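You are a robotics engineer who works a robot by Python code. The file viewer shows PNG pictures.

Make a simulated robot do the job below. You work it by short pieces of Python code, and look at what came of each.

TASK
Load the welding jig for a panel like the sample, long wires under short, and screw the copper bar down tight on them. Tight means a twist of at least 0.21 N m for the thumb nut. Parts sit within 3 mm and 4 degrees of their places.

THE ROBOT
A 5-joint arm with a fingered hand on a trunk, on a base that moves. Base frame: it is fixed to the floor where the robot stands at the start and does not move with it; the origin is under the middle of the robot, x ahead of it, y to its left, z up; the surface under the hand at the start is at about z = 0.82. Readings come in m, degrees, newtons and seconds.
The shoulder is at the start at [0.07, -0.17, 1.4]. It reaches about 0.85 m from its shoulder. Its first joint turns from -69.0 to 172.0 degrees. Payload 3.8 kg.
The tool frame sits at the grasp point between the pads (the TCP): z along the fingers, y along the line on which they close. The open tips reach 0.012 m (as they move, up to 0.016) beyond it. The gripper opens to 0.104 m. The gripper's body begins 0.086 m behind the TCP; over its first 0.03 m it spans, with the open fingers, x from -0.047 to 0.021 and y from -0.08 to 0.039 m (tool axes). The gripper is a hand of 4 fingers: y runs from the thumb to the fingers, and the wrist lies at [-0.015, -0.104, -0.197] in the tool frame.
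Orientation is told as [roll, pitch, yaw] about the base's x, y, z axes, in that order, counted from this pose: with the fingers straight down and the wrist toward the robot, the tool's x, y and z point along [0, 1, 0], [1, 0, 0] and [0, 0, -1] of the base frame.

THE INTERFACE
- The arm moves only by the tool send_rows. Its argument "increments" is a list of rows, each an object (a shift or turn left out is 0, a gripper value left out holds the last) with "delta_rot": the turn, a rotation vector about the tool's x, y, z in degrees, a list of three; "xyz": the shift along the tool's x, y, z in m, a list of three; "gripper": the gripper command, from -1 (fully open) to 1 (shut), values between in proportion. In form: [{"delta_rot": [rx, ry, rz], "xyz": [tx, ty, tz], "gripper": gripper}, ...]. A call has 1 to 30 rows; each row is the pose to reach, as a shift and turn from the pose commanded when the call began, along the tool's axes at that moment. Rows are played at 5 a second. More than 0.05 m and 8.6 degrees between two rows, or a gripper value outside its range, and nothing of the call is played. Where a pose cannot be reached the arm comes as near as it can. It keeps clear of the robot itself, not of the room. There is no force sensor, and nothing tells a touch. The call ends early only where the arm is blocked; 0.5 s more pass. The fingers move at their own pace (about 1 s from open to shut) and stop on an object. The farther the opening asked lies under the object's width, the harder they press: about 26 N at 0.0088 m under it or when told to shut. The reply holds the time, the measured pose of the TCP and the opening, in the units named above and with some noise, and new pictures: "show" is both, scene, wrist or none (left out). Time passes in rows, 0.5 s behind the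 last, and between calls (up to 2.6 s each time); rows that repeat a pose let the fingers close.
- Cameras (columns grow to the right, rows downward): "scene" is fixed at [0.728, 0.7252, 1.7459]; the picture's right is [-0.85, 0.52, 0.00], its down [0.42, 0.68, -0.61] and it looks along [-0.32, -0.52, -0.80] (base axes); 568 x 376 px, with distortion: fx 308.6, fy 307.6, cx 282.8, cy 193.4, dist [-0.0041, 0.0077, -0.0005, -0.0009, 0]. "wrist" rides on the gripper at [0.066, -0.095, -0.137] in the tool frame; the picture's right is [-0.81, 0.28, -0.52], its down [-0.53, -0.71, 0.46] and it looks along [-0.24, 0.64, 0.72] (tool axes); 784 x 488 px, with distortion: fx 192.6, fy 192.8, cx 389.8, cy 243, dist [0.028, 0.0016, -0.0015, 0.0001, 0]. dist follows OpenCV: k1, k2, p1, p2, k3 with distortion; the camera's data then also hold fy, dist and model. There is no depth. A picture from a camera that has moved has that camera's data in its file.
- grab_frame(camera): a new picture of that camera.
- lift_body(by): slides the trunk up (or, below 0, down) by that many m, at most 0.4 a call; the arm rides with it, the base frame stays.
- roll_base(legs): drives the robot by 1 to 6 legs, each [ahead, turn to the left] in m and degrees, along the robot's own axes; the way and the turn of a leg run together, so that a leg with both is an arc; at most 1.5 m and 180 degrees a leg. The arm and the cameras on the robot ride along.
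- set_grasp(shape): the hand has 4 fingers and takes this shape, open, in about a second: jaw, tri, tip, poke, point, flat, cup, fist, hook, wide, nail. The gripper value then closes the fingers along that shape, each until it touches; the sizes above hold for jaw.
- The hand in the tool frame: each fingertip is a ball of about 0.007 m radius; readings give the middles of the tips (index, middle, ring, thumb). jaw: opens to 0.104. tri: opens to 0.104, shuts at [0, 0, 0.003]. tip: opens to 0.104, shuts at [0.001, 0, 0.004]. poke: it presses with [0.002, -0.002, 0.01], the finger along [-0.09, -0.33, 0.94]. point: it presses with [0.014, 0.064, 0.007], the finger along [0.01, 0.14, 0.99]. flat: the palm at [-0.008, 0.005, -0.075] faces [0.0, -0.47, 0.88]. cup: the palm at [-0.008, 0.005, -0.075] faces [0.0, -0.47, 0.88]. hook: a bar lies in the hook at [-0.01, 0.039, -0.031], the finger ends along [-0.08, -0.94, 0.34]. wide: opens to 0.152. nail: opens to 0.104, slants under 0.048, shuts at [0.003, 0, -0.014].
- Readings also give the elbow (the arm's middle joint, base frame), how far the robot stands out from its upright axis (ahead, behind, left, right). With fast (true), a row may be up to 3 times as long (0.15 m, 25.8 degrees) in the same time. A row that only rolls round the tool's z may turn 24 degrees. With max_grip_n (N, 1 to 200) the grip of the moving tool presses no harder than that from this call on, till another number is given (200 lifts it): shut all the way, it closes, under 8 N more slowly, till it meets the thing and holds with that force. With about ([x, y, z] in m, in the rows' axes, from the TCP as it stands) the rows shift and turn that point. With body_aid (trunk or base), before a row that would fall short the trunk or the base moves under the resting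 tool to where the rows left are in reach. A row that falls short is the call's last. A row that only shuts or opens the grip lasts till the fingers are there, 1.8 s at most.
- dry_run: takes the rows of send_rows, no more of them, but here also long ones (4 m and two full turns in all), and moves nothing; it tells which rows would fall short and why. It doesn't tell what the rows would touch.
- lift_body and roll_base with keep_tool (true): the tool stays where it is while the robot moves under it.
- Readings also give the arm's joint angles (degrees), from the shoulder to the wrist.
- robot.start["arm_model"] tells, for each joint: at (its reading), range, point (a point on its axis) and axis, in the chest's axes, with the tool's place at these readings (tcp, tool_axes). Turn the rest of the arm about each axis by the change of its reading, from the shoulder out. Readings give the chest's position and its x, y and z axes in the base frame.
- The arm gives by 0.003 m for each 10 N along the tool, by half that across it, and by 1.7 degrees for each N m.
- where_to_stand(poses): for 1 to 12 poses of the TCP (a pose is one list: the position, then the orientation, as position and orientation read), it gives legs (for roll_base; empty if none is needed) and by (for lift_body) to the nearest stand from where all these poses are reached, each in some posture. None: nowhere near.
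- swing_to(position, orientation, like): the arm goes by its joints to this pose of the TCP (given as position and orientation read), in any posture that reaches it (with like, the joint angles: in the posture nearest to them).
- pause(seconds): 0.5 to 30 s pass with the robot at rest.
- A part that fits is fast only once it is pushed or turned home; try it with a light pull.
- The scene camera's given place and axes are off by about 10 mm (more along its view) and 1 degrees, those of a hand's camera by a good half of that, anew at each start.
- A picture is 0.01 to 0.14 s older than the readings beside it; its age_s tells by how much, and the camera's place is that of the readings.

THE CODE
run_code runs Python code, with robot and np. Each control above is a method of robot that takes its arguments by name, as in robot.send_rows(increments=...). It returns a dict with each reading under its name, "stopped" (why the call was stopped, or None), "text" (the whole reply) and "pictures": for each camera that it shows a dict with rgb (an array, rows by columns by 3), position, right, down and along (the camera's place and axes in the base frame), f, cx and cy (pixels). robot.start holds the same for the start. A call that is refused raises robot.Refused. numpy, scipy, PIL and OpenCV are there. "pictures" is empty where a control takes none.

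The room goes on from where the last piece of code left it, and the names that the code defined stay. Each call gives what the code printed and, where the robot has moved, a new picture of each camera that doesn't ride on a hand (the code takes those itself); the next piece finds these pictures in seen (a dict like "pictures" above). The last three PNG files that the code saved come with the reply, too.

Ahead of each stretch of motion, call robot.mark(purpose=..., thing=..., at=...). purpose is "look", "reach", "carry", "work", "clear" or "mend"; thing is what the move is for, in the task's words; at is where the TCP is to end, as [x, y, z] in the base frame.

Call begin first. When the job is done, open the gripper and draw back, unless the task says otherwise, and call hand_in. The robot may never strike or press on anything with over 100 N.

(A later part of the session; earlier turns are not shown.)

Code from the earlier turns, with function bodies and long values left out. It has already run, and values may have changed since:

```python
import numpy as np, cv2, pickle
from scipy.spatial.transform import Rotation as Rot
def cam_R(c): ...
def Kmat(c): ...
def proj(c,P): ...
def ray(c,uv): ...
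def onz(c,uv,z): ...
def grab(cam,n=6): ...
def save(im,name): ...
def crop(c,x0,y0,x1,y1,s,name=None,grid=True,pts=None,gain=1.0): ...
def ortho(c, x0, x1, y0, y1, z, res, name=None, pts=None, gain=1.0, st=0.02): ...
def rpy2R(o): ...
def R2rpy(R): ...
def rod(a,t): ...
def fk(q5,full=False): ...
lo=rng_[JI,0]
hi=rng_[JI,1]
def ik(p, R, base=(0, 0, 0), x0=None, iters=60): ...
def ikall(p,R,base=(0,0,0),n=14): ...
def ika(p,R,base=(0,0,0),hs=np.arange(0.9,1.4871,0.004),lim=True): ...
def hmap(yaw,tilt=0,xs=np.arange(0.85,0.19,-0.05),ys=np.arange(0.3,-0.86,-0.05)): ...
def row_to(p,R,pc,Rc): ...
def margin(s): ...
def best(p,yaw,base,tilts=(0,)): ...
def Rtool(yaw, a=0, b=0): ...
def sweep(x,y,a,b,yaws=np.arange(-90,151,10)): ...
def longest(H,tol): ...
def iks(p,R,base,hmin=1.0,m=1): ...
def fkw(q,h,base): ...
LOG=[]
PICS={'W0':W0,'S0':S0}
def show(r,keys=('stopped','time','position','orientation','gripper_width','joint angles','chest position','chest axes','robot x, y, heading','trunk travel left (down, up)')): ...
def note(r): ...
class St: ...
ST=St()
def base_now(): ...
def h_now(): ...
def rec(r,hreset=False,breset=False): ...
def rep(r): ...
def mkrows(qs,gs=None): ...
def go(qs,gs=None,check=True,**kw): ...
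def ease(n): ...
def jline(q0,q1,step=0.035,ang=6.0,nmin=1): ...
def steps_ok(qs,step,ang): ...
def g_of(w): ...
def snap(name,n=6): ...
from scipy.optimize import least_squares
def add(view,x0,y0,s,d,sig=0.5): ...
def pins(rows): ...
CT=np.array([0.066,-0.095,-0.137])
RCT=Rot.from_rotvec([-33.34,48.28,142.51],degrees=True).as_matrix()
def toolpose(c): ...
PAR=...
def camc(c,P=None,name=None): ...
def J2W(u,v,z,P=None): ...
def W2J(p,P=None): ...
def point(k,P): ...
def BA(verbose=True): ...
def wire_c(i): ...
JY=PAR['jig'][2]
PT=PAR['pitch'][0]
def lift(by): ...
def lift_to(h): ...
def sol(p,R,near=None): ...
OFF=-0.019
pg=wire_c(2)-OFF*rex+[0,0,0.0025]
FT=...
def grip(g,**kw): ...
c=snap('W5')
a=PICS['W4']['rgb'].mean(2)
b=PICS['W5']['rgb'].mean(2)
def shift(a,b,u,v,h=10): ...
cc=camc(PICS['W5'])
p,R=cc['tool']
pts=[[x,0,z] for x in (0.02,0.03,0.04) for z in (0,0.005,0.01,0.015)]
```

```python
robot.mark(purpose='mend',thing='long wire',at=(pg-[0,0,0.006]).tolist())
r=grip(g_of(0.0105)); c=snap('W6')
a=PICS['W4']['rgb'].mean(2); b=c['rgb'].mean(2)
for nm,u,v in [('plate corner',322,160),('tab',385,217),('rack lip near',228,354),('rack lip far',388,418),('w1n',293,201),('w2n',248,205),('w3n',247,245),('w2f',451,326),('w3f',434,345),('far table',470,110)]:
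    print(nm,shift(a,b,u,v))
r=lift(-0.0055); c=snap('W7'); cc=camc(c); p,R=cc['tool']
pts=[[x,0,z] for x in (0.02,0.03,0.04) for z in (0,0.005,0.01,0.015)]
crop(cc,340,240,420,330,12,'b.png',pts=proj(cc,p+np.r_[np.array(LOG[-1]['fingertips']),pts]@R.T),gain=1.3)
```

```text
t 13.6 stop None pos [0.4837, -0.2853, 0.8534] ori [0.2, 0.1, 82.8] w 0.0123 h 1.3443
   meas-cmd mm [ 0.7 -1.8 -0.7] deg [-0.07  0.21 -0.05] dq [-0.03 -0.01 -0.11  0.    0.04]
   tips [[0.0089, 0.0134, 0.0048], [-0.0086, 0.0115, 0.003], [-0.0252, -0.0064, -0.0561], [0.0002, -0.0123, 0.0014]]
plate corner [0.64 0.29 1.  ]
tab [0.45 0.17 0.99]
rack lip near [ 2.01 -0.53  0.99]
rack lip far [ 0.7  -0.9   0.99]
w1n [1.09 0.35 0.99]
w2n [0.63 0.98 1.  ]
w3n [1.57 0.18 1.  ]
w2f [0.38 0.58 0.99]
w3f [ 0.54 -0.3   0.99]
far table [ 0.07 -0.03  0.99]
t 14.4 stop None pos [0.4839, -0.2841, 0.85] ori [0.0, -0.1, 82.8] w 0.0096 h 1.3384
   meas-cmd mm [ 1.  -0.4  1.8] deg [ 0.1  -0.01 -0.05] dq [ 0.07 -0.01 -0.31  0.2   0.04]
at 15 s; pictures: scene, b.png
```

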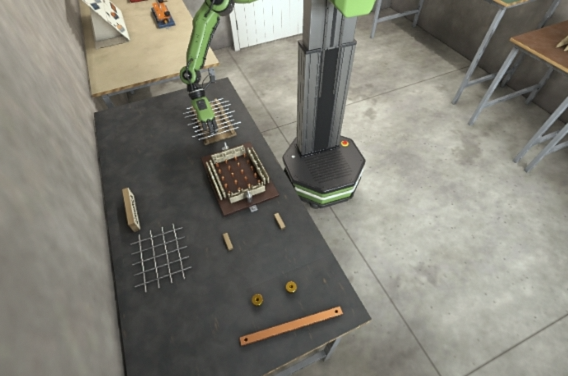

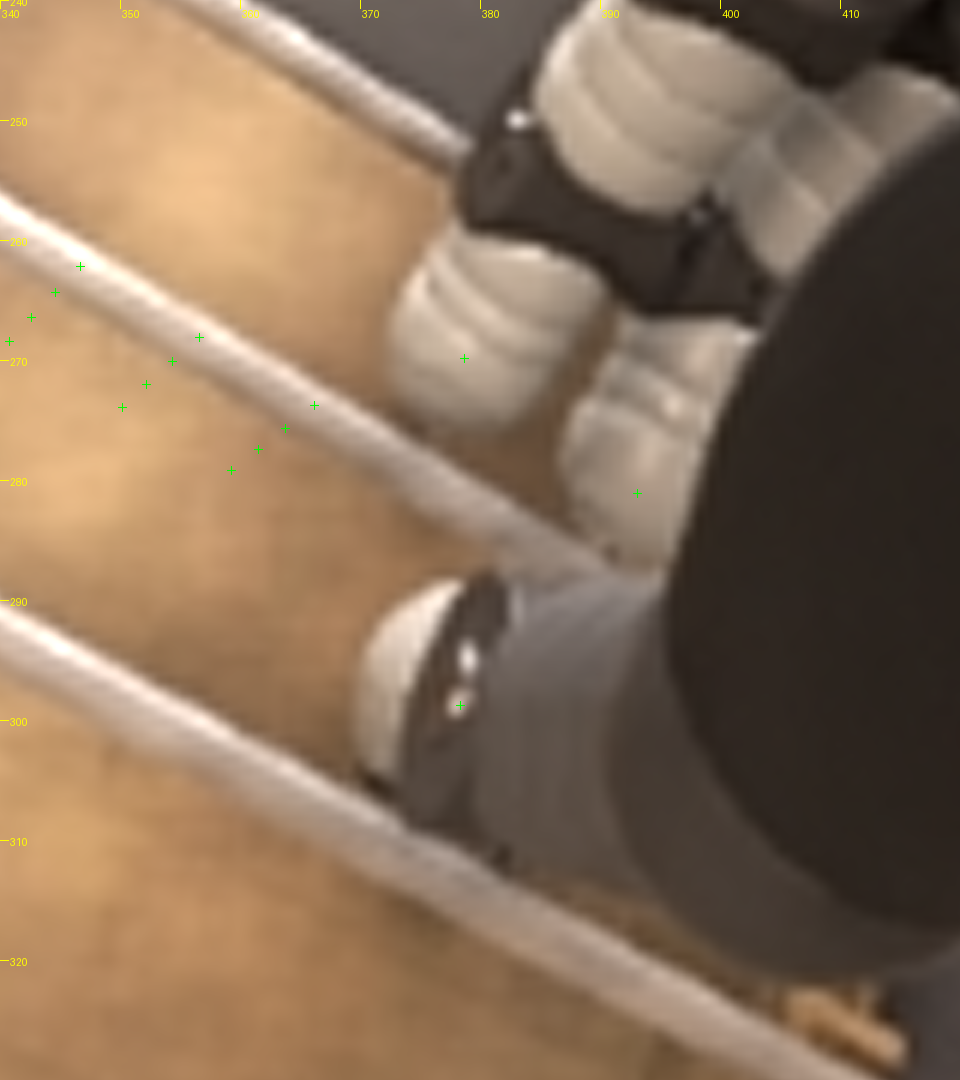

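```python
def relmove(na,nb,feats):
    A=camc(PICS[na]); a=PICS[na]['rgb'].mean(2); b=PICS[nb]['rgb'].mean(2); P=[];U=[]
    for u,v,z in feats:
        s=shift(a,b,u,v)
        if s is not None and s[2]>0.95: P.append(onz(A,[u,v],z)[0]); U.append([u+s[0],v+s[1]])
    P=np.array(P);U=np.array(U); p0,R0_=A['tool']
    def f(x):
        c=dict(A); D=Rot.from_rotvec(x[3:],degrees=True).as_matrix(); c['position']=p0+x[:3]+D@(A['position']-p0); c['right'],c['down'],c['along']=(D@cam_R(A)).T
        return (proj(c,P)-U).ravel()
    r=least_squares(f,np.zeros(6),x_scale='jac',loss='soft_l1',f_scale=0.2); print(na,nb,len(P),'TCP move mm',np.round(r.x[:3]*1000,1),'rot',np.round(r.x[3:],2),'rms',np.round(np.sqrt(np.mean(r.fun**2)),2))
F=[(322,160,0.828),(385,217,0.822),(228,354,0.848),(388,418,0.848),(190,397,0.848),(170,422,0.848),(382,458,0.848),(318,238,0.848),(286,272,0.848),(405,186,0.858),(372,155,0.84),(330,215,0.846),(470,110,0.85),(435,130,0.85),(400,120,0.85)]
for nb in ('W5','W6','W7'): relmove('W4',nb,F)
crop(PICS['W7'],140,60,520,488,3.3,'a.png')
```

```text
W4 W5 12 TCP move mm [-0.4  1.1  1.3] rot [0.01 0.03 0.03] rms 0.14
W4 W6 15 TCP move mm [-0.7 -0.4  0.4] rot [-0.04  0.   -0.02] rms 0.12
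W4 W7 11 TCP move mm [-0.4  0.4 -3.5] rot [ 0.16 -0.2   0.06] rms 0.19
at 15 s; pictures: a.png
```

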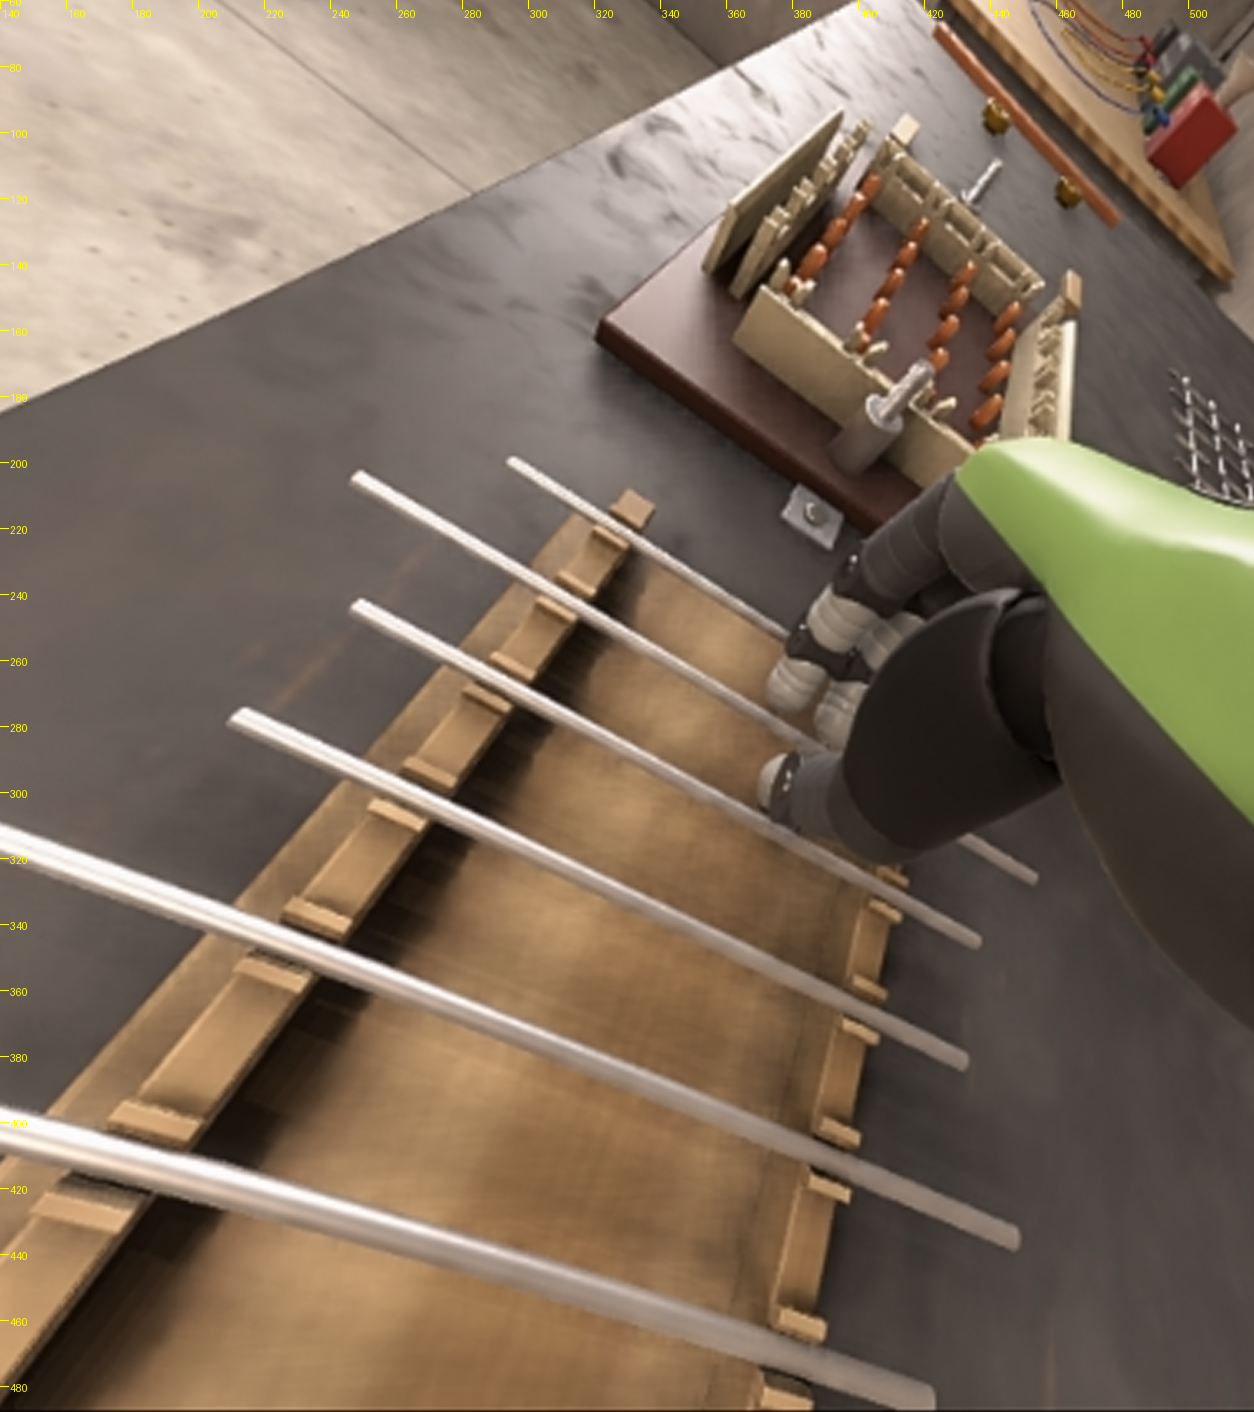

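```python
r=grip(1,max_grip_n=7)
c=snap('W8'); cc=camc(c); p,R=cc['tool']; relmove('W4','W8',F)
crop(cc,340,240,420,330,12,'b.png',pts=proj(cc,p+np.r_[np.array(LOG[-1]['fingertips']),pts]@R.T),gain=1.3)
crop(cc,230,180,470,350,5,'a.png')
```

```text
t 15.5 stop None pos [0.4848, -0.2837, 0.8492] ori [0.0, 0.0, 82.7] w 0.003 h 1.3384
   meas-cmd mm [ 1.9 -0.   1. ] deg [-0.    0.   -0.15] dq [-0.03 -0.01 -0.11  0.1   0.14]
   tips [[0.0076, 0.0086, 0.0035], [-0.0084, 0.0079, 0.0039], [-0.0248, -0.0074, -0.0559], [-0.0004, -0.0078, 0.0019]]
W4 W8 12 TCP move mm [-0.6 -0.2 -4.5] rot [ 0.02 -0.11 -0.01] rms 0.21
at 16 s; pictures: scene, b.png, a.png
```

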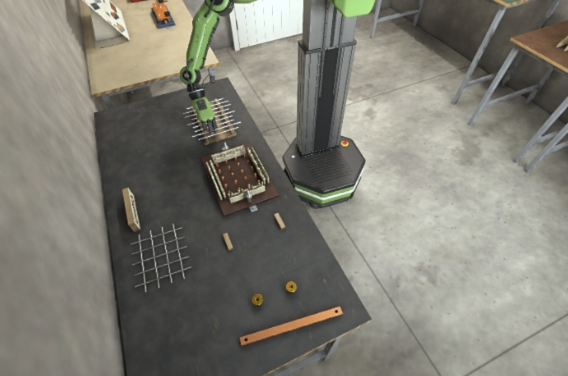

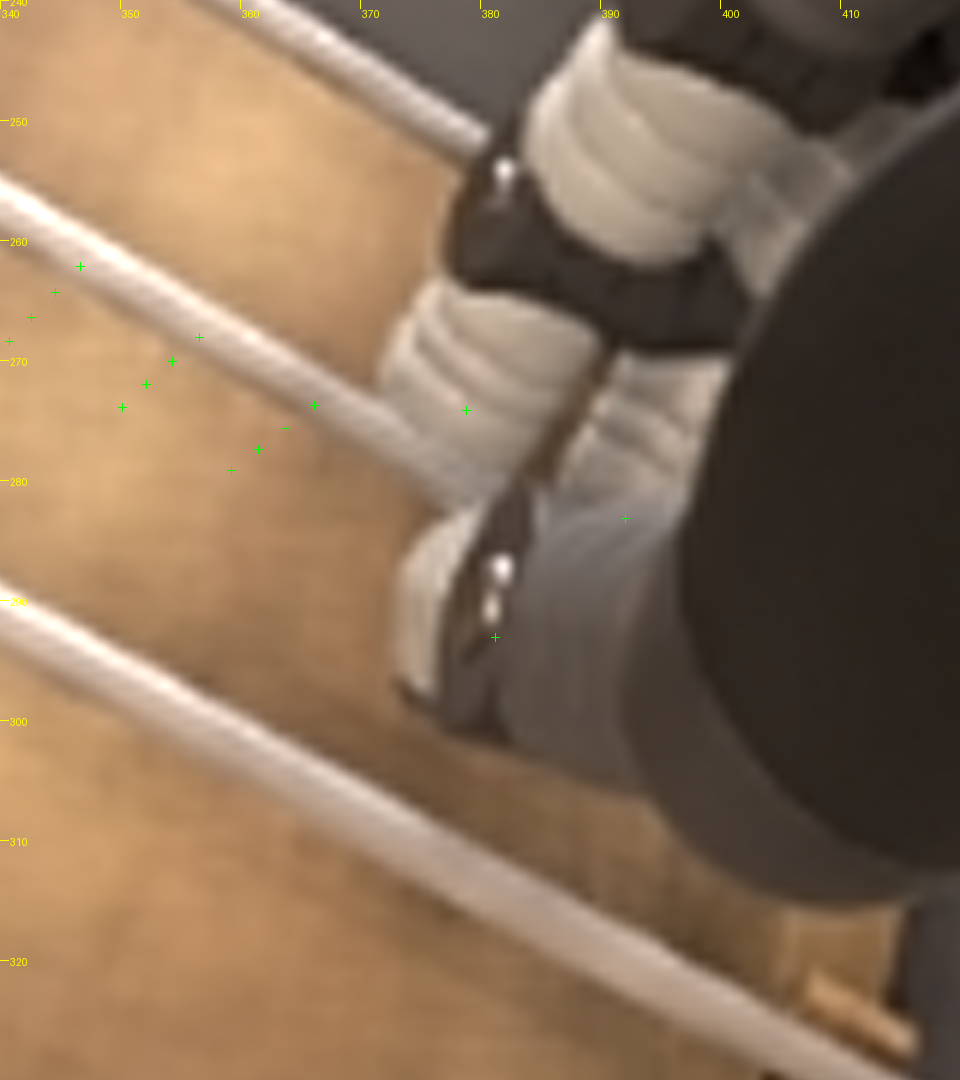

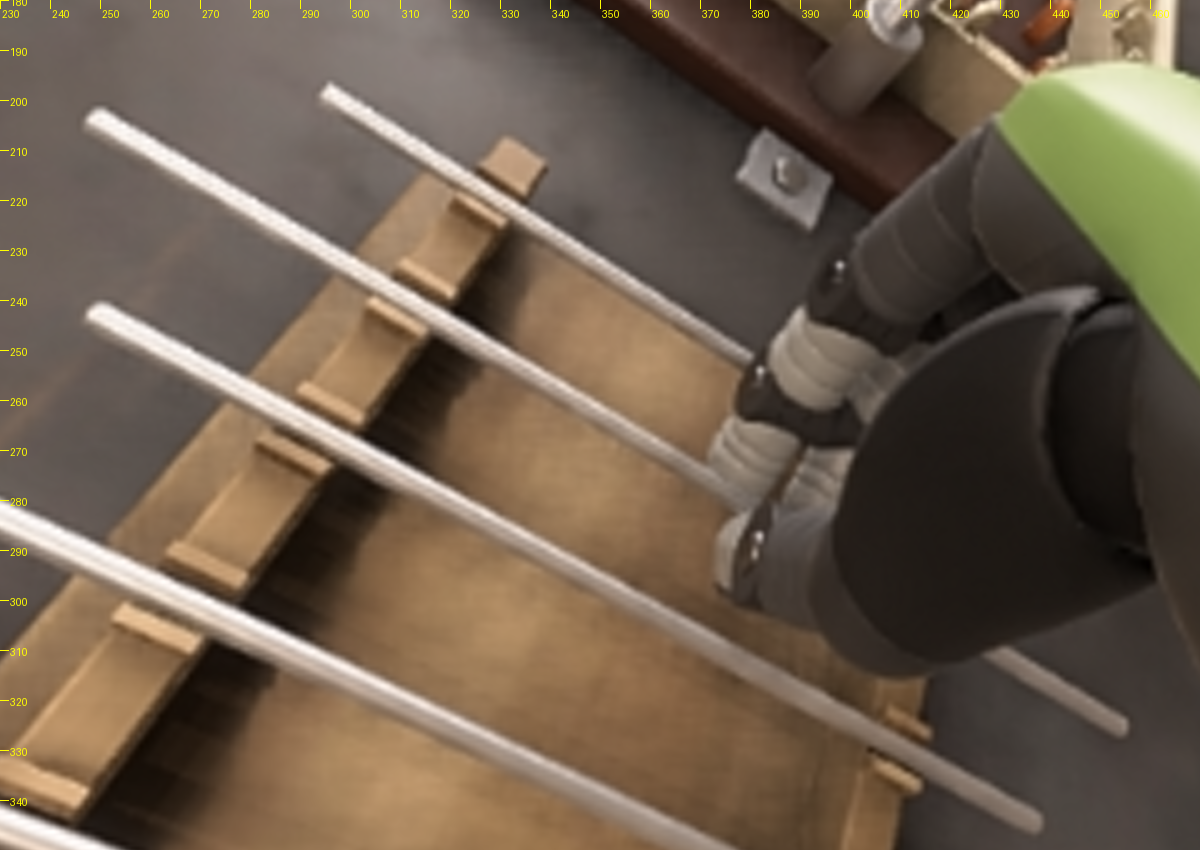

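```python
ZG=0.849
JY=PAR['jig'][2]
def plan(q0,q1,h,zmin=None,step=0.035,ang=7.0,bump=0.0,nmin=2):
    B=base_now(); z0=fkw(q0,h,B)[0][2]; z1=fkw(q1,h,B)[0][2]
    for n in range(nmin,31):
        if not steps_ok([q0+(q1-q0)*u for u in np.r_[0,ease(n)]],step,ang): continue
        qs=[]
        for u in ease(n)[:-1]:
            ql=q0+(q1-q0)*u; zt=z0+(z1-z0)*u+bump*np.sin(np.pi*u)
            def f(q):
                p,R=fkw(q,h,B); return np.r_[(p[2]-zt)/0.002,R[2,0]/0.03,R[2,1]/0.15,(q-ql)/4.0]
            qs.append(least_squares(f,ql,bounds=(lo+0.5,hi-0.5)).x)
        qs.append(np.array(q1))
        if steps_ok([q0]+qs,step*1.3,8.3): return qs
    raise RuntimeError('no plan')
def showpath(qs,h):
    B=base_now()
    for q in qs: p,R=fkw(q,h,B); print(np.round(q,1),p,np.round(R2rpy(R),1),'wire slope',np.round(np.degrees(np.arcsin(R[2,0])),1))
s=sol(J2W(0.5*PT,OFF,0.853),Rtool(JY)); print(s)
H=s[5]+0.06
qs=plan(ST.q,s[:5],H); showpath(qs,H)
print(robot.dry_run(increments=mkrows(qs))['text'][:300])
```

```text
[ 19.5997  37.7014  45.5171 -57.4911  73.2188   1.3962]
[-52.1  71.9  57.4  34.8  69. ] [ 0.4868 -0.2723  0.9644] [-0.2 -1.6 80.4] wire slope -0.2
[-49.2  70.6  57.7  32.1  70.1] [ 0.4924 -0.2582  0.9623] [-0.5 -3.7 77.1] wire slope -0.5
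[-45.7  68.9  57.8  28.7  71.3] [ 0.5002 -0.2421  0.9599] [-0.7 -6.2 72.9] wire slope -0.7
[-41.6  66.9  57.8  24.5  72.4] [ 0.5105 -0.225   0.9573] [-0.9 -8.8 67.9] wire slope -0.9
[-37.   64.6  57.5  19.5  73.3] [ 0.5232 -0.2081  0.9544] [ -1.  -11.4  62.2] wire slope -1.0
[-32.2  62.3  57.   13.8  73.9] [ 0.5374 -0.1926  0.9512] [ -1.1 -13.8  55.9] wire slope -1.0
[-27.2  59.9  56.2   7.7  74.2] [ 0.5519 -0.1791  0.948 ] [ -1.1 -15.6  49.2] wire slope -1.0
[-22.2  57.6  55.2   1.2  74.2] [ 0.5654 -0.1675  0.9446] [ -1.  -16.9  42.5] wire slope -0.9
[-17.3  55.5  54.1  -5.4  74.1] [ 0.5767 -0.1575  0.9411] [ -0.8 -17.5  35.7] wire slope -0.8
[-12.5  53.5  53.  -12.1  73.7] [ 0.5848 -0.1485  0.9377] [ -0.7 -17.5  29.2] wire slope -0.7
[ -7.8  51.5  51.8 -18.7  73.4] [ 0.5893 -0.1397  0.9342] [ -0.5 -16.8  23. ] wire slope -0.5
[ -3.3  49.7  50.7 -25.2  73. ] [ 0.5898 -0.1302  0.9308] [ -0.3 -15.6  17.2] wire slope -0.3
[  1.   47.8  49.7 -31.4  72.7] [ 0.5864 -0.1196  0.9275] [ -0.2 -13.8  11.9] wire slope -0.2
[  5.   46.   48.8 -37.2  72.5] [ 0.5793 -0.1075  0.9244] [ -0.1 -11.7   7.1] wire slope -0.1
[  8.8  44.2  47.9 -42.5  72.4] [ 0.569  -0.0938  0.9215] [ 0.  -9.3  3. ] wire slope 0.0
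[ 12.2  42.4  47.2 -47.3  72.5] [ 0.5563 -0.0789  0.9189] [ 0.1 -6.8 -0.4] wire slope 0.1
[ 15.2  40.7  46.5 -51.5  72.7] [ 0.5422 -0.0637  0.9166] [ 0.1 -4.3 -3.3] wire slope 0.1
[ 17.6  39.1  46.  -54.9  72.9] [ 0.5279 -0.0492  0.9146] [ 0.  -2.  -5.4] wire slope 0.0
[ 19.6  37.7  45.5 -57.5  73.2] [ 0.5149 -0.0365  0.913 ] [-0.  0. -7.] wire slope -0.0
every row is in reach
fingertips at the last pose, as now bent (base frame): [[0.525, -0.029, 0.792], [0.523, -0.047, 0.792], [0.506, -0.061, 0.854], [0.509, -0.037, 0.793]]
at 16 s; pictures: scene
```

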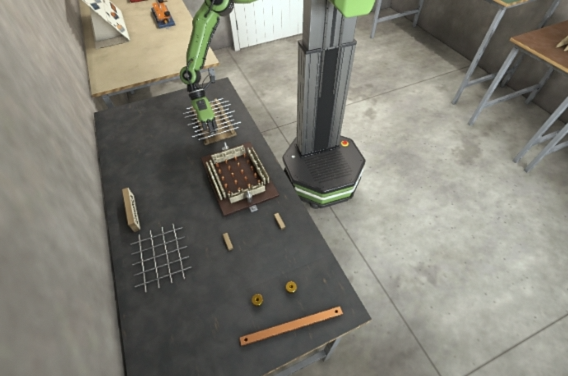

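```python
robot.mark(purpose='carry',thing='long wire',at=J2W(0.5*PT,OFF,0.853).tolist())
r=lift_to(H); c=snap('W9')
if r['gripper_width']>0.0012:
    r=go(qs); c2=snap('W10'); crop(c2,0,0,784,488,2,'b.png')
crop(c,0,0,784,488,2,'a.png')
```

```text
t 17.6 stop None pos [0.4838, -0.2846, 0.9649] ori [0.1, 0.1, 82.7] w 0.0031 h 1.4581
   meas-cmd mm [ 0.8 -0.8 -3. ] deg [-0.09  0.11 -0.15] dq [-0.03 -0.01 -0.11  0.    0.14]
t 21.8 stop None pos [0.5153, -0.0373, 0.9145] ori [0.1, -0.3, -7.2] w 0.0018 h 1.4552
   meas-cmd mm [ 0.3 -0.8  1. ] deg [ 0.06 -0.31 -0.16] dq [-0.6   0.3   1.08 -0.61  0.48]
at 22 s; pictures: scene, b.png, a.png
```

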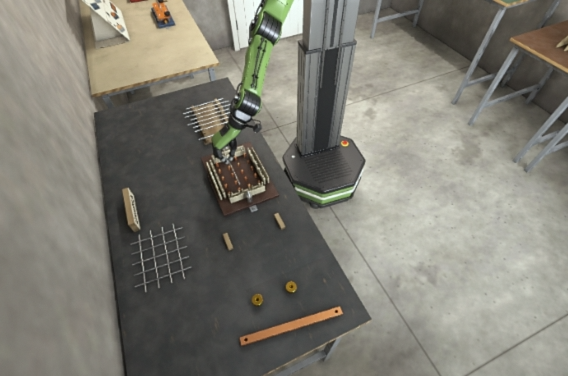

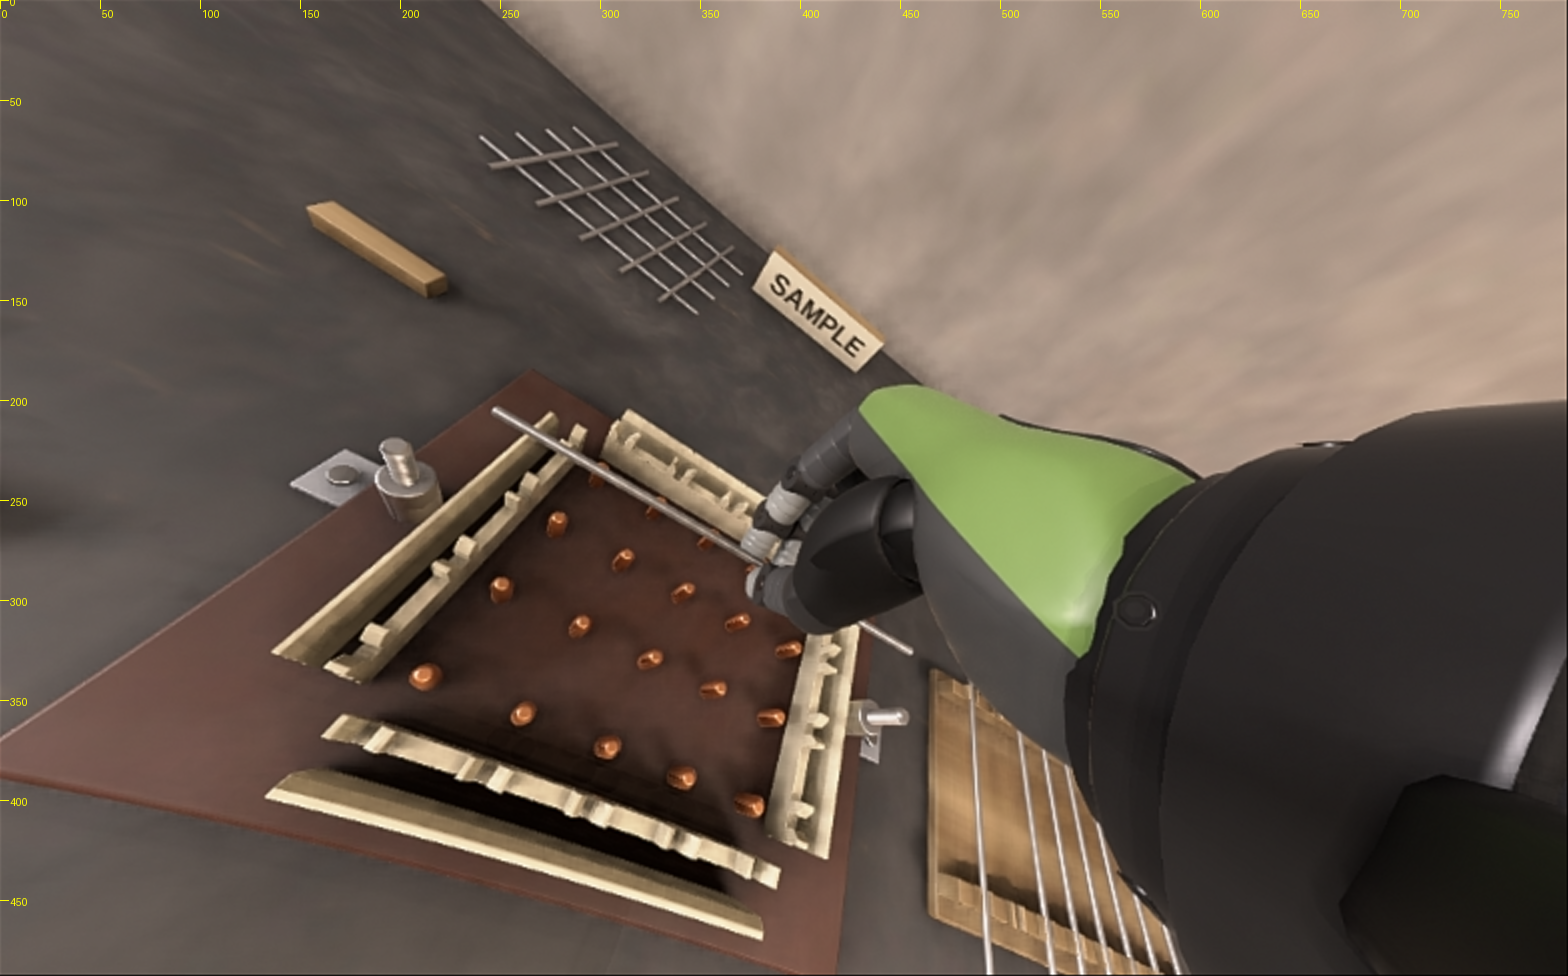

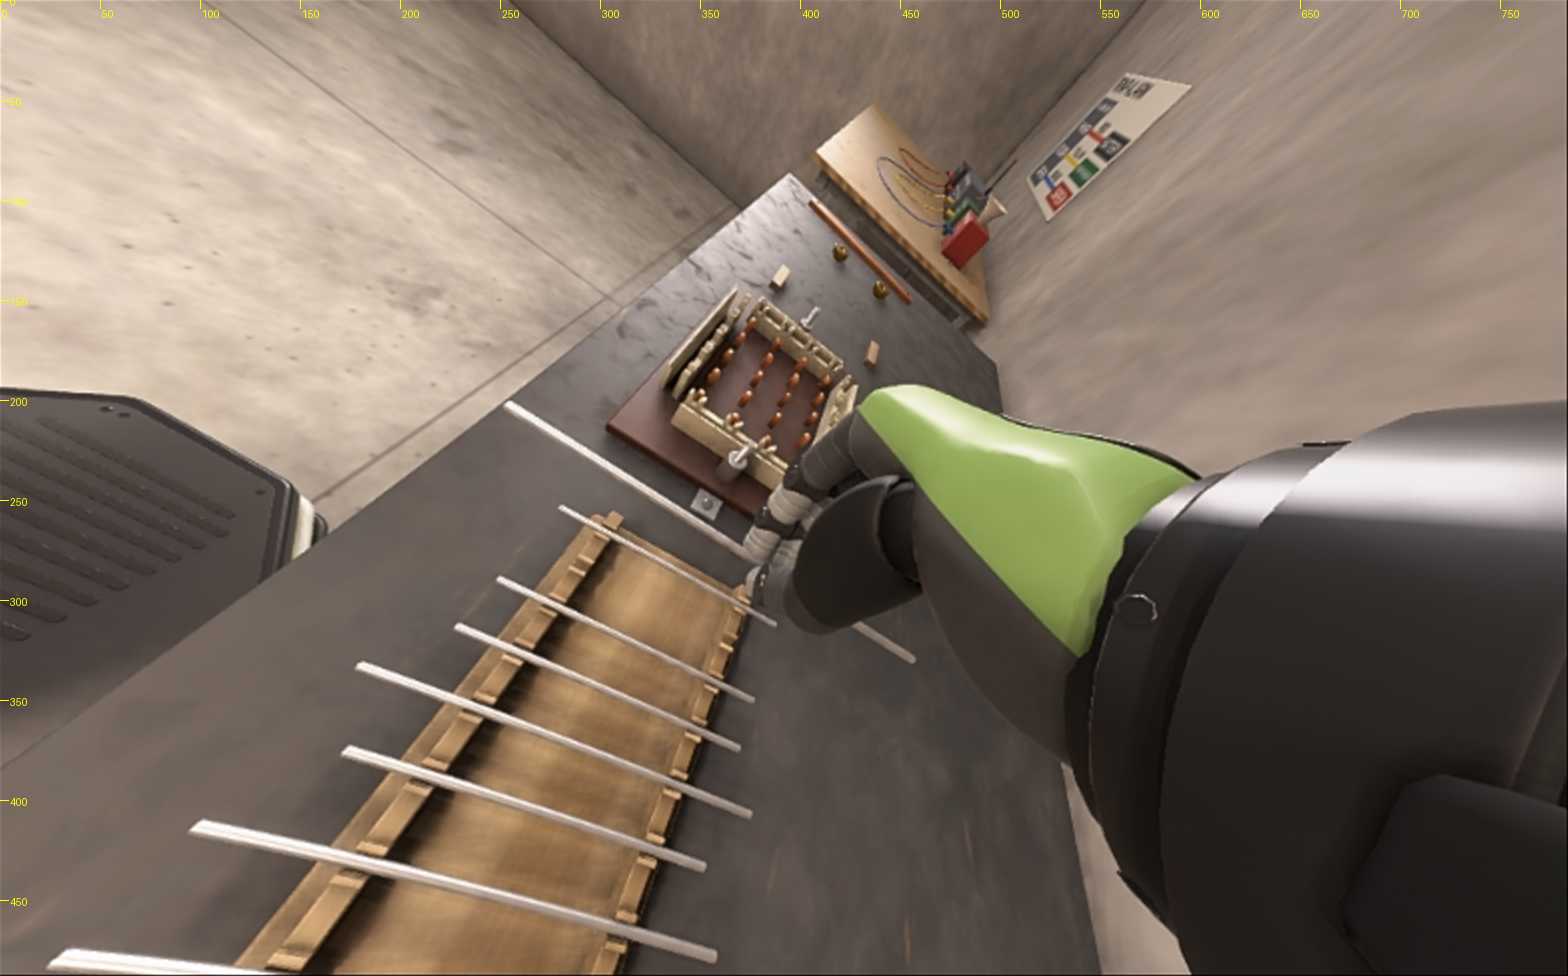

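```python
c=PICS['W10']
crop(c,125,175,335,375,7,'a.png'); crop(c,290,290,470,480,7.5,'b.png'); crop(c,125,340,320,450,7.5,'c.png')
```

```text
at 22 s; pictures: a.png, b.png, c.png
```

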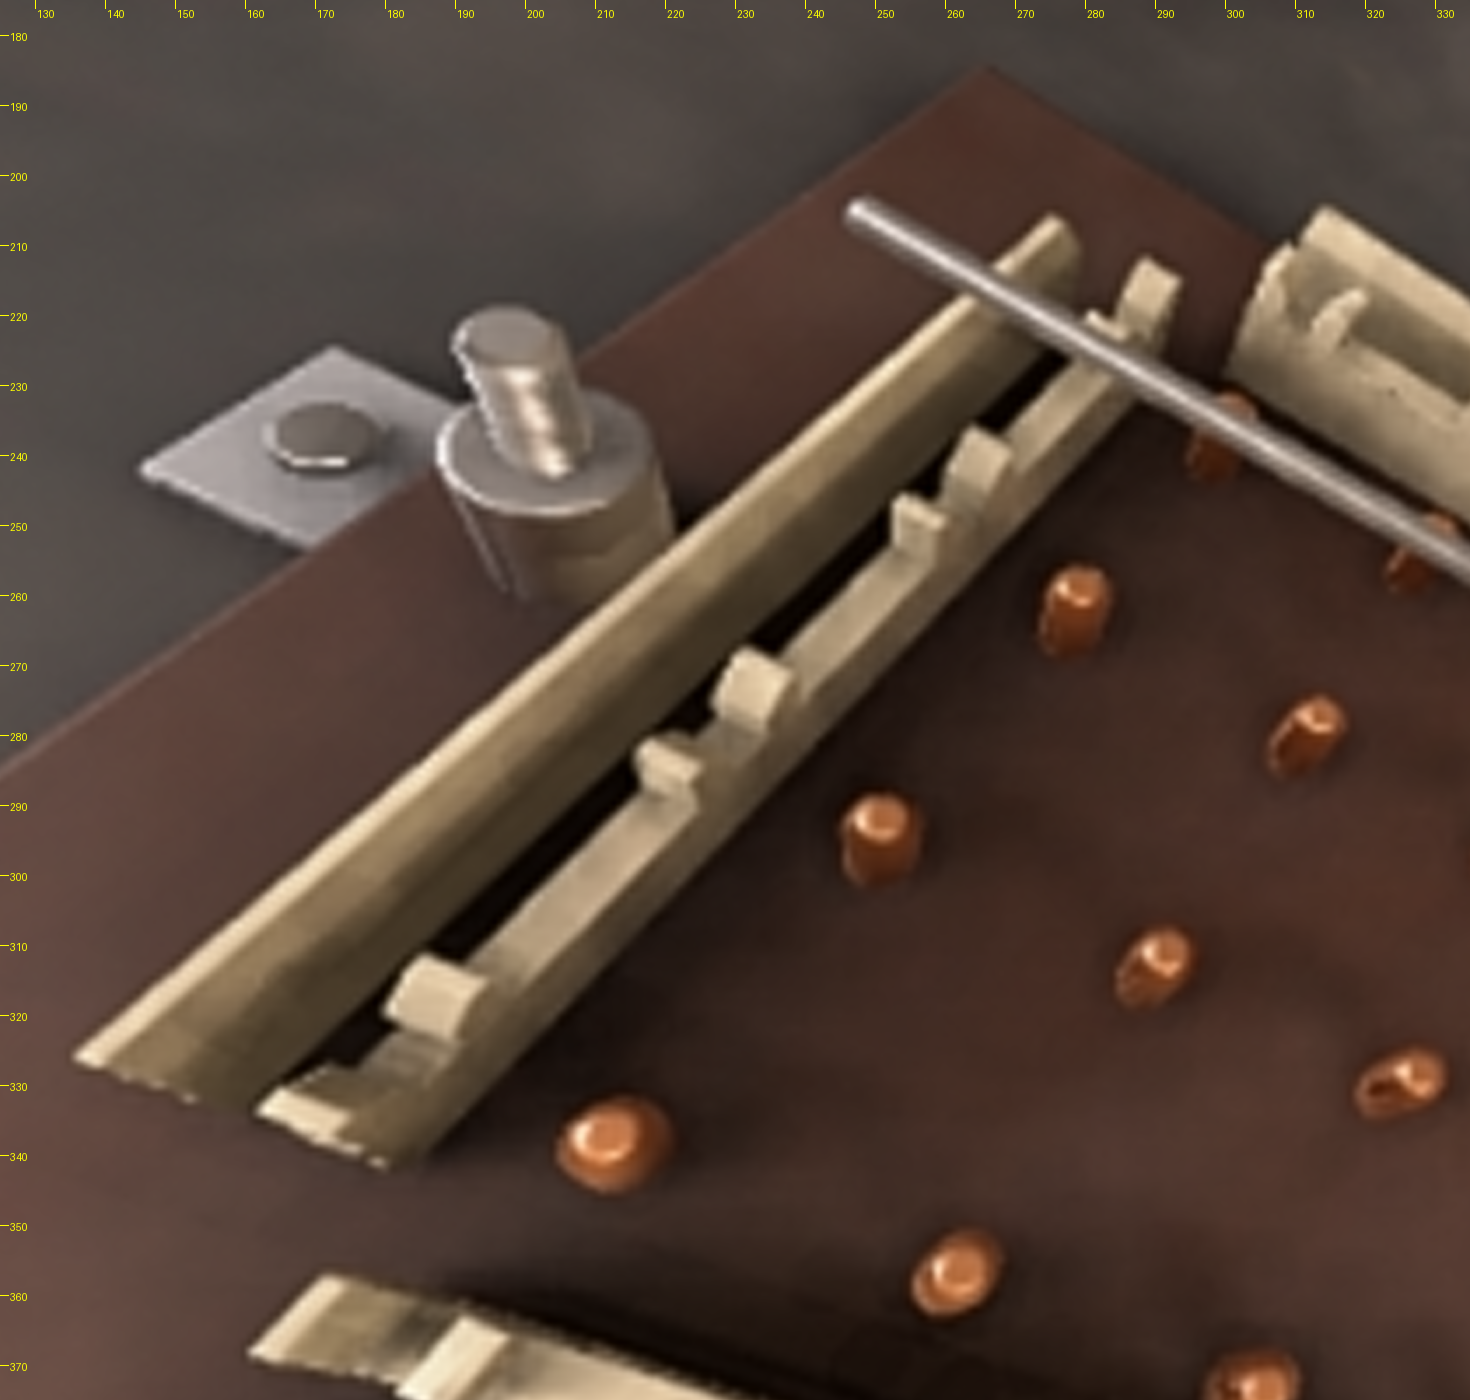

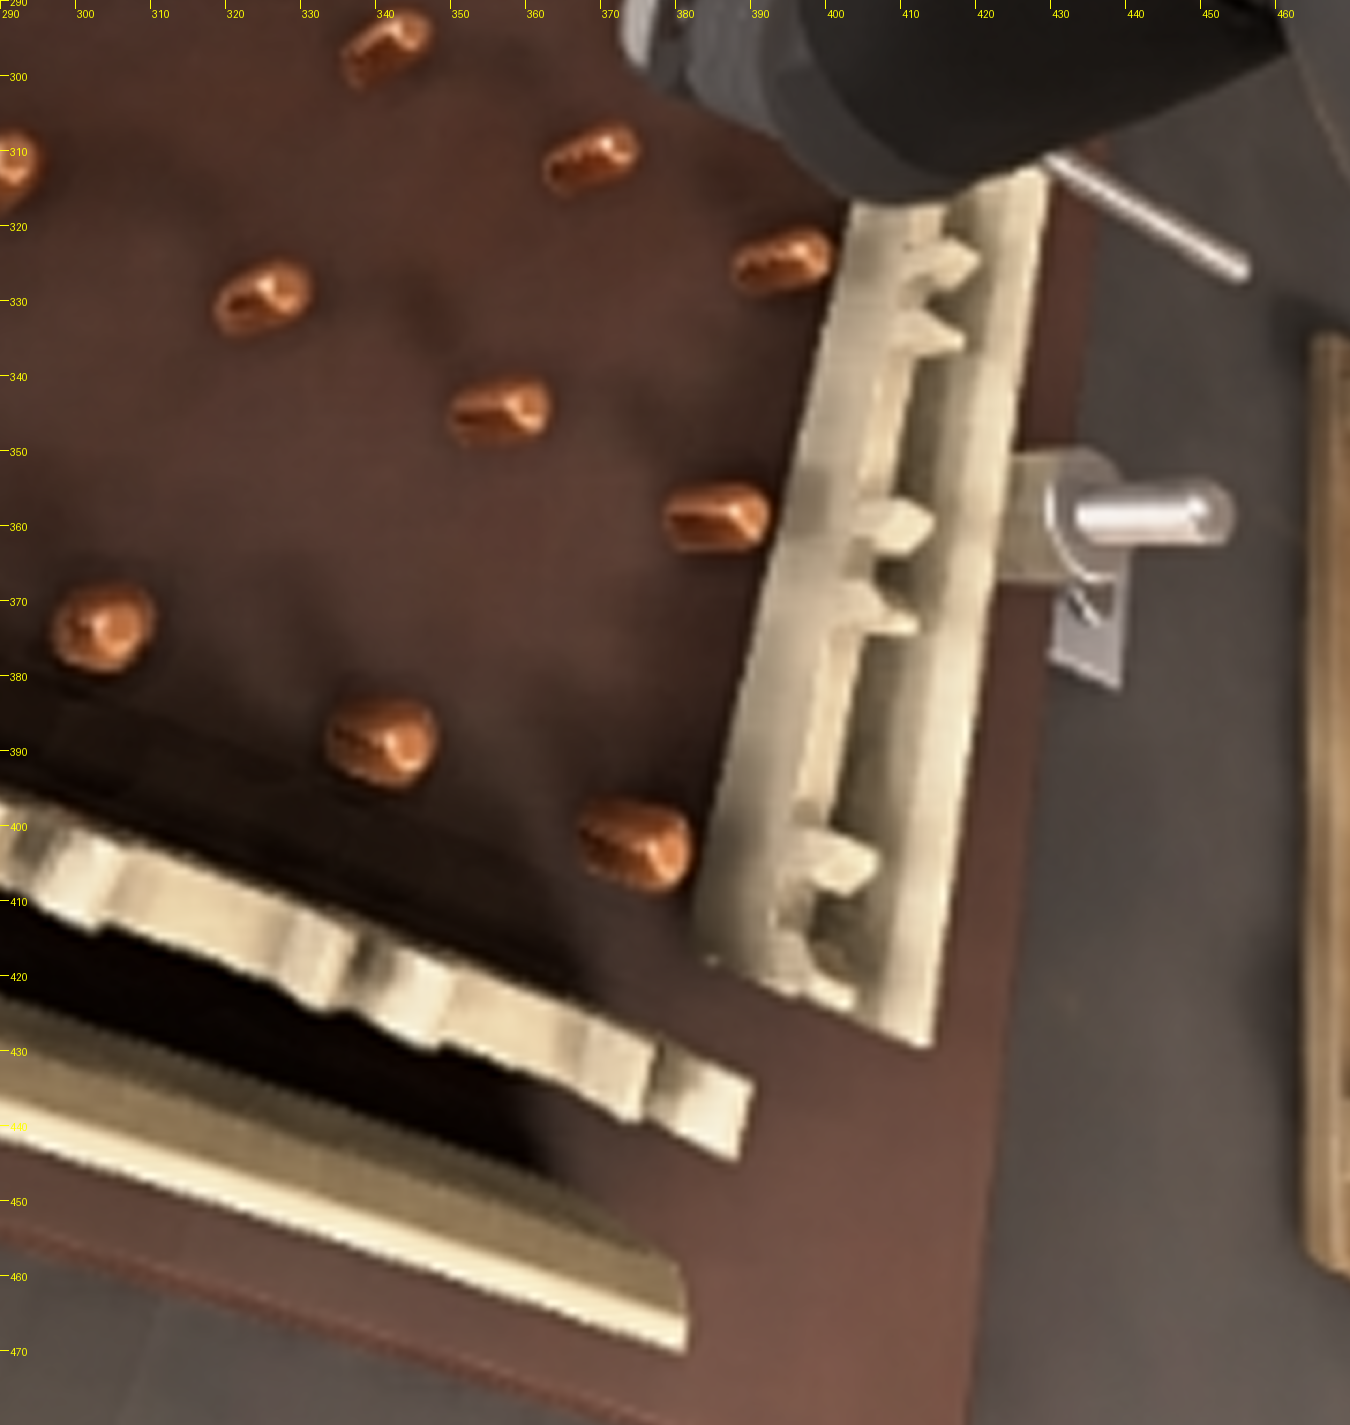

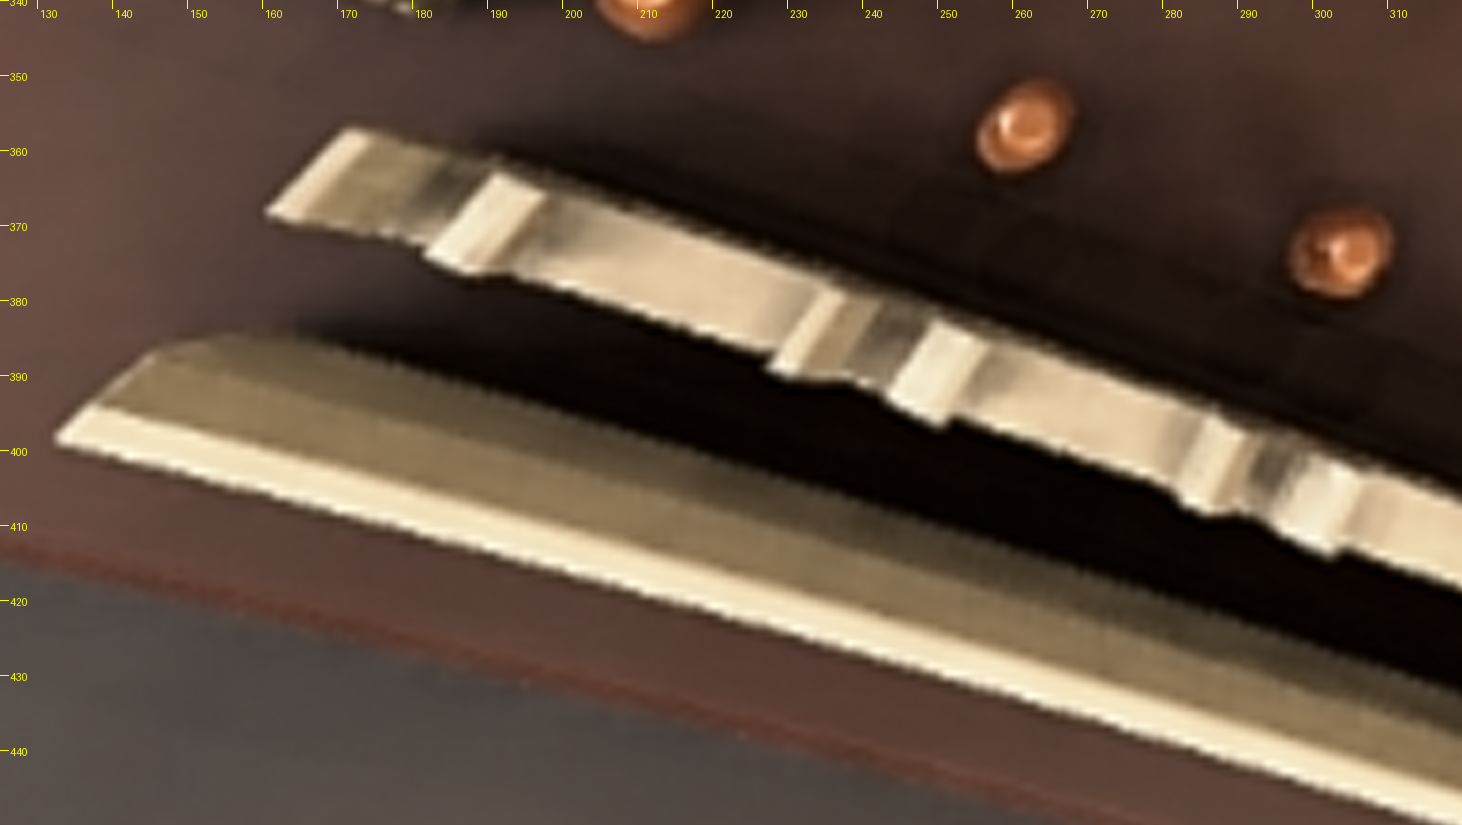

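```python
add('W10',125,175,7,pins({4:[(604,1138),(881,818),(1080,586)],3:[(959,1271),(1165,952),(1320,713)]}),0.5)
add('W10',125,175,7,{('st',1):(507,339),('co',1):(546,453),('pl',1,1):(990,66),('es',-1,1):(74,1056),('es',1,1):(1052,214)},0.5)
add('W10',290,290,7.5,pins({2:[(112,630),(284,289),(411,30)],1:[(398,748),(526,405),(620,146)],0:[(659,852),(746,516),(813,257)]}),0.5)
add('W10',290,290,7.5,{('st',-1):(1214,513),('es',-1,-1):(931,1048),('ss',-1,-1):(686,1353)},0.5)
add('W10',125,340,7.5,{('ss',-1,1):(54,440)},0.5)
add('W2',155,190,6,{('es',-1,-1):(403,892),('es',1,-1):(1017,1053),('ss',-1,-1):(353,695),('ss',-1,1):(786,149),('ss',1,-1):(1167,950),('ss',1,1):(1322,418),('es',-1,1):(918,141),('es',1,1):(1270,324)},0.6)
PAR['es']=np.array([0.065,0.113,0.858]); PAR['ss']=np.array([0.094,0.085,0.862])
_point=point
def point(k,P):
    if isinstance(k,tuple) and k[0] in('es','ss'): return J2W(k[1]*P[k[0]][0],k[2]*P[k[0]][1],P[k[0]][2],P)
    return _point(k,P)
BA()
def tri(obs):
    A=np.zeros((3,3)); b=np.zeros(3)
    for v,uv in obs:
        c=camc(PICS[v],PAR,v); d=ray(c,uv)[0]; M=np.eye(3)-np.outer(d,d); A+=M; b+=M@c['position']
    return np.linalg.solve(A,b)
def onplaneJ(v,uv,axis,val):
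    c=camc(PICS[v],PAR,v); o=W2J(c['position']); d=W2J(c['position']+ray(c,uv)[0])-o
    return o+d*(val-o[axis])/d[axis]
A_=lambda X,Y:(125+X/7,175+Y/7)
for nm,X,Y in [('comb inner bottom near',420,1165),('comb inner bottom',820,720),('stop inner bottom',260,1085),('stop inner bottom2',700,700)]:
    print(nm,onplaneJ('W10',A_(X,Y),2,PAR['pl'][2]))
```

```text
rms 0.5636149410310303
he_t [-0.0055  0.0096 -0.0113] +- [0.0006 0.0006 0.0008]
he_r [-0.1753  0.11   -0.3628] +- [0.0815 0.089  0.0642]
sc_t [-0.0013 -0.0017 -0.0055] +- [0.006  0.0038 0.0074]
sc_r [-1.2226 -0.961   0.4913] +- [0.3105 0.2854 0.2046]
jig [ 0.4977 -0.017  -7.1528] +- [0.0005 0.0004 0.0832]
pitch [0.0382] +- [0.0001]
zpin [0.8523] +- [0.0009]
pl [0.1043 0.1493 0.8326] +- [0.0003 0.0003 0.001 ]
st [0.1301 0.8871 0.8619] +- [0.0003 0.0009 0.001 ]
zw [0.8524] +- [0.0014]
zt [0.8218] +- [0.002]
v_W3 [ 0.0005 -0.0002 -0.0003 -0.0081  0.0016 -0.0449] +- [0.0003 0.0004 0.0004 0.0458 0.0489 0.0434]
v_W0 [ 0.0002 -0.0001 -0.0002 -0.0139 -0.0132  0.0218] +- [0.0005 0.0005 0.0005 0.0481 0.0484 0.0463]
tc [0.4103 0.6504] +- [0.0018 0.0036]
v_W2 [ 0.0001  0.0004 -0.0001  0.0183  0.0065 -0.0038] +- [0.0004 0.0004 0.0004 0.0483 0.0482 0.0439]
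v_W1 [-0.0001 -0.0006 -0.0002 -0.0189 -0.0064  0.0212] +- [0.0004 0.0005 0.0005 0.0485 0.0477 0.0442]
tc2 [ 0.25  -0.641] +- [0.001  0.0012]
tc3 [ 0.8935 -0.72  ] +- [0.0035 0.0031]
v_W4 [-0.0006  0.0001  0.0009  0.0018  0.0121 -0.0151] +- [0.0004 0.0003 0.0004 0.0488 0.0497 0.0456]
es [0.065  0.113  0.8621] +- [0.0002 0.0004 0.0011]
ss [0.0933 0.0839 0.8664] +- [0.0003 0.0004 0.0012]
v_W10 [-0.0001  0.0004  0.0001  0.0081  0.0166  0.0208] +- [0.0004 0.0005 0.0004 0.0486 0.0501 0.0436]
  out W0 ('pl', 1, -1) [-1.7685  0.0413]
  out W10 ('pin', 0, 1) [ 1.1589 -0.3664]
comb inner bottom near [-0.0641  0.092   0.8326]
comb inner bottom [-0.0064  0.0941  0.8326]
stop inner bottom [-0.0623  0.109   0.8326]
stop inner bottom2 [-0.0106  0.1067  0.8326]
at 22 s; pictures: none, as the robot has not moved
```

```python
def toolcam():
    c=dict(PICS['W0']); c['position']=CT+PAR['he_t']; c['right'],c['down'],c['along']=(RCT@Rot.from_rotvec(PAR['he_r'],degrees=True).as_matrix()).T; return c
def inhand(un,uf,L,y0=0.0003):
    c=toolcam(); d=ray(c,[un,uf]); o=c['position']
    def ends(t): return o+d[0]*t[0],o+d[1]*t[1]
    def f(t):
        a,b=ends(t); m=a+(b-a)*(a[0]/(a[0]-b[0])); return [np.linalg.norm(a-b)-L,m[1]-y0]
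    a,b=ends(least_squares(f,[0.18,0.22]).x); return a,b
print('W10',inhand((246.9,204.4),(456.1,326.0),0.21))
print('W8',inhand((248.6,203.2),(455,325.6),0.21))
print('W9',inhand((253.5,202.2),(456.3,330),0.21))
print('W4',inhand((248.5,205.5),(451.25,325.75),0.21))
PT=PAR['pitch'][0]; JY=PAR['jig'][2]; zp=PAR['zpin'][0]
for nm,X,Y in [('rail top inner',580,930),('rail top inner',860,640),('prong0 far ridge inner',490,992),('prong0 far low inner',455,1037),('prong1 far ridge inner',795,677),('prong1 far low',765,728),('prong1 near ridge inner',705,770),('prong0 near ridge inner',355,1115),('prong0 near outer',320,1135),('prong2 far ridge',1013,447),('prong2 far low',990,490)]:
    print(nm,onplaneJ('W10',A_(X,Y),1,0.0935)-[0,0,zp])
cc=camc(PICS['W10'],PAR,'W10')
P=[J2W(u*PT,v,zp+dz) for u in (-1.5,-.5,.5,1.5) for v in (0.0935,-0.0935,0.105,-0.105) for dz in (0,)]+[J2W(u*PT,v*PT,zp) for u in (-1.5,-.5,.5,1.5) for v in range(-2,3)]+[J2W(u,v*PT,zp+0.004) for u in (-0.0745,0.0745,0.086,-0.086) for v in range(-2,3)]
crop(cc,125,180,470,480,4.3,'a.png',pts=proj(cc,P))
crop(PICS['W9'],230,180,470,350,5,'b.png')
```

```text
W10 (array([0.1286, 0.0028, 0.0064]), array([-0.0814, -0.0037, -0.0087]))
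W8 (array([0.1285, 0.0045, 0.0064]), array([-0.0811, -0.0033, -0.0075]))
W9 (array([0.127 , 0.0075, 0.0065]), array([-0.0827, -0.0069, -0.0079]))
W4 (array([0.1288, 0.0047, 0.0099]), array([-0.0808, -0.0029, -0.0029]))
rail top inner [-0.041   0.0935 -0.0038]
rail top inner [ 0.      0.0935 -0.0025]
prong0 far ridge inner [-0.0498  0.0935  0.0046]
prong0 far low inner [-0.0541  0.0935  0.0018]
prong1 far ridge inner [-0.0104  0.0935  0.0075]
prong1 far low [-0.0153  0.0935  0.0007]
prong1 near ridge inner [-0.0235  0.0935  0.0067]
prong0 near ridge inner [-0.0625  0.0935  0.0074]
prong0 near outer [-0.0647  0.0935  0.0109]
prong2 far ridge [0.0282 0.0935 0.0108]
prong2 far low [0.0242 0.0935 0.0036]
at 22 s; pictures: a.png, b.png
```

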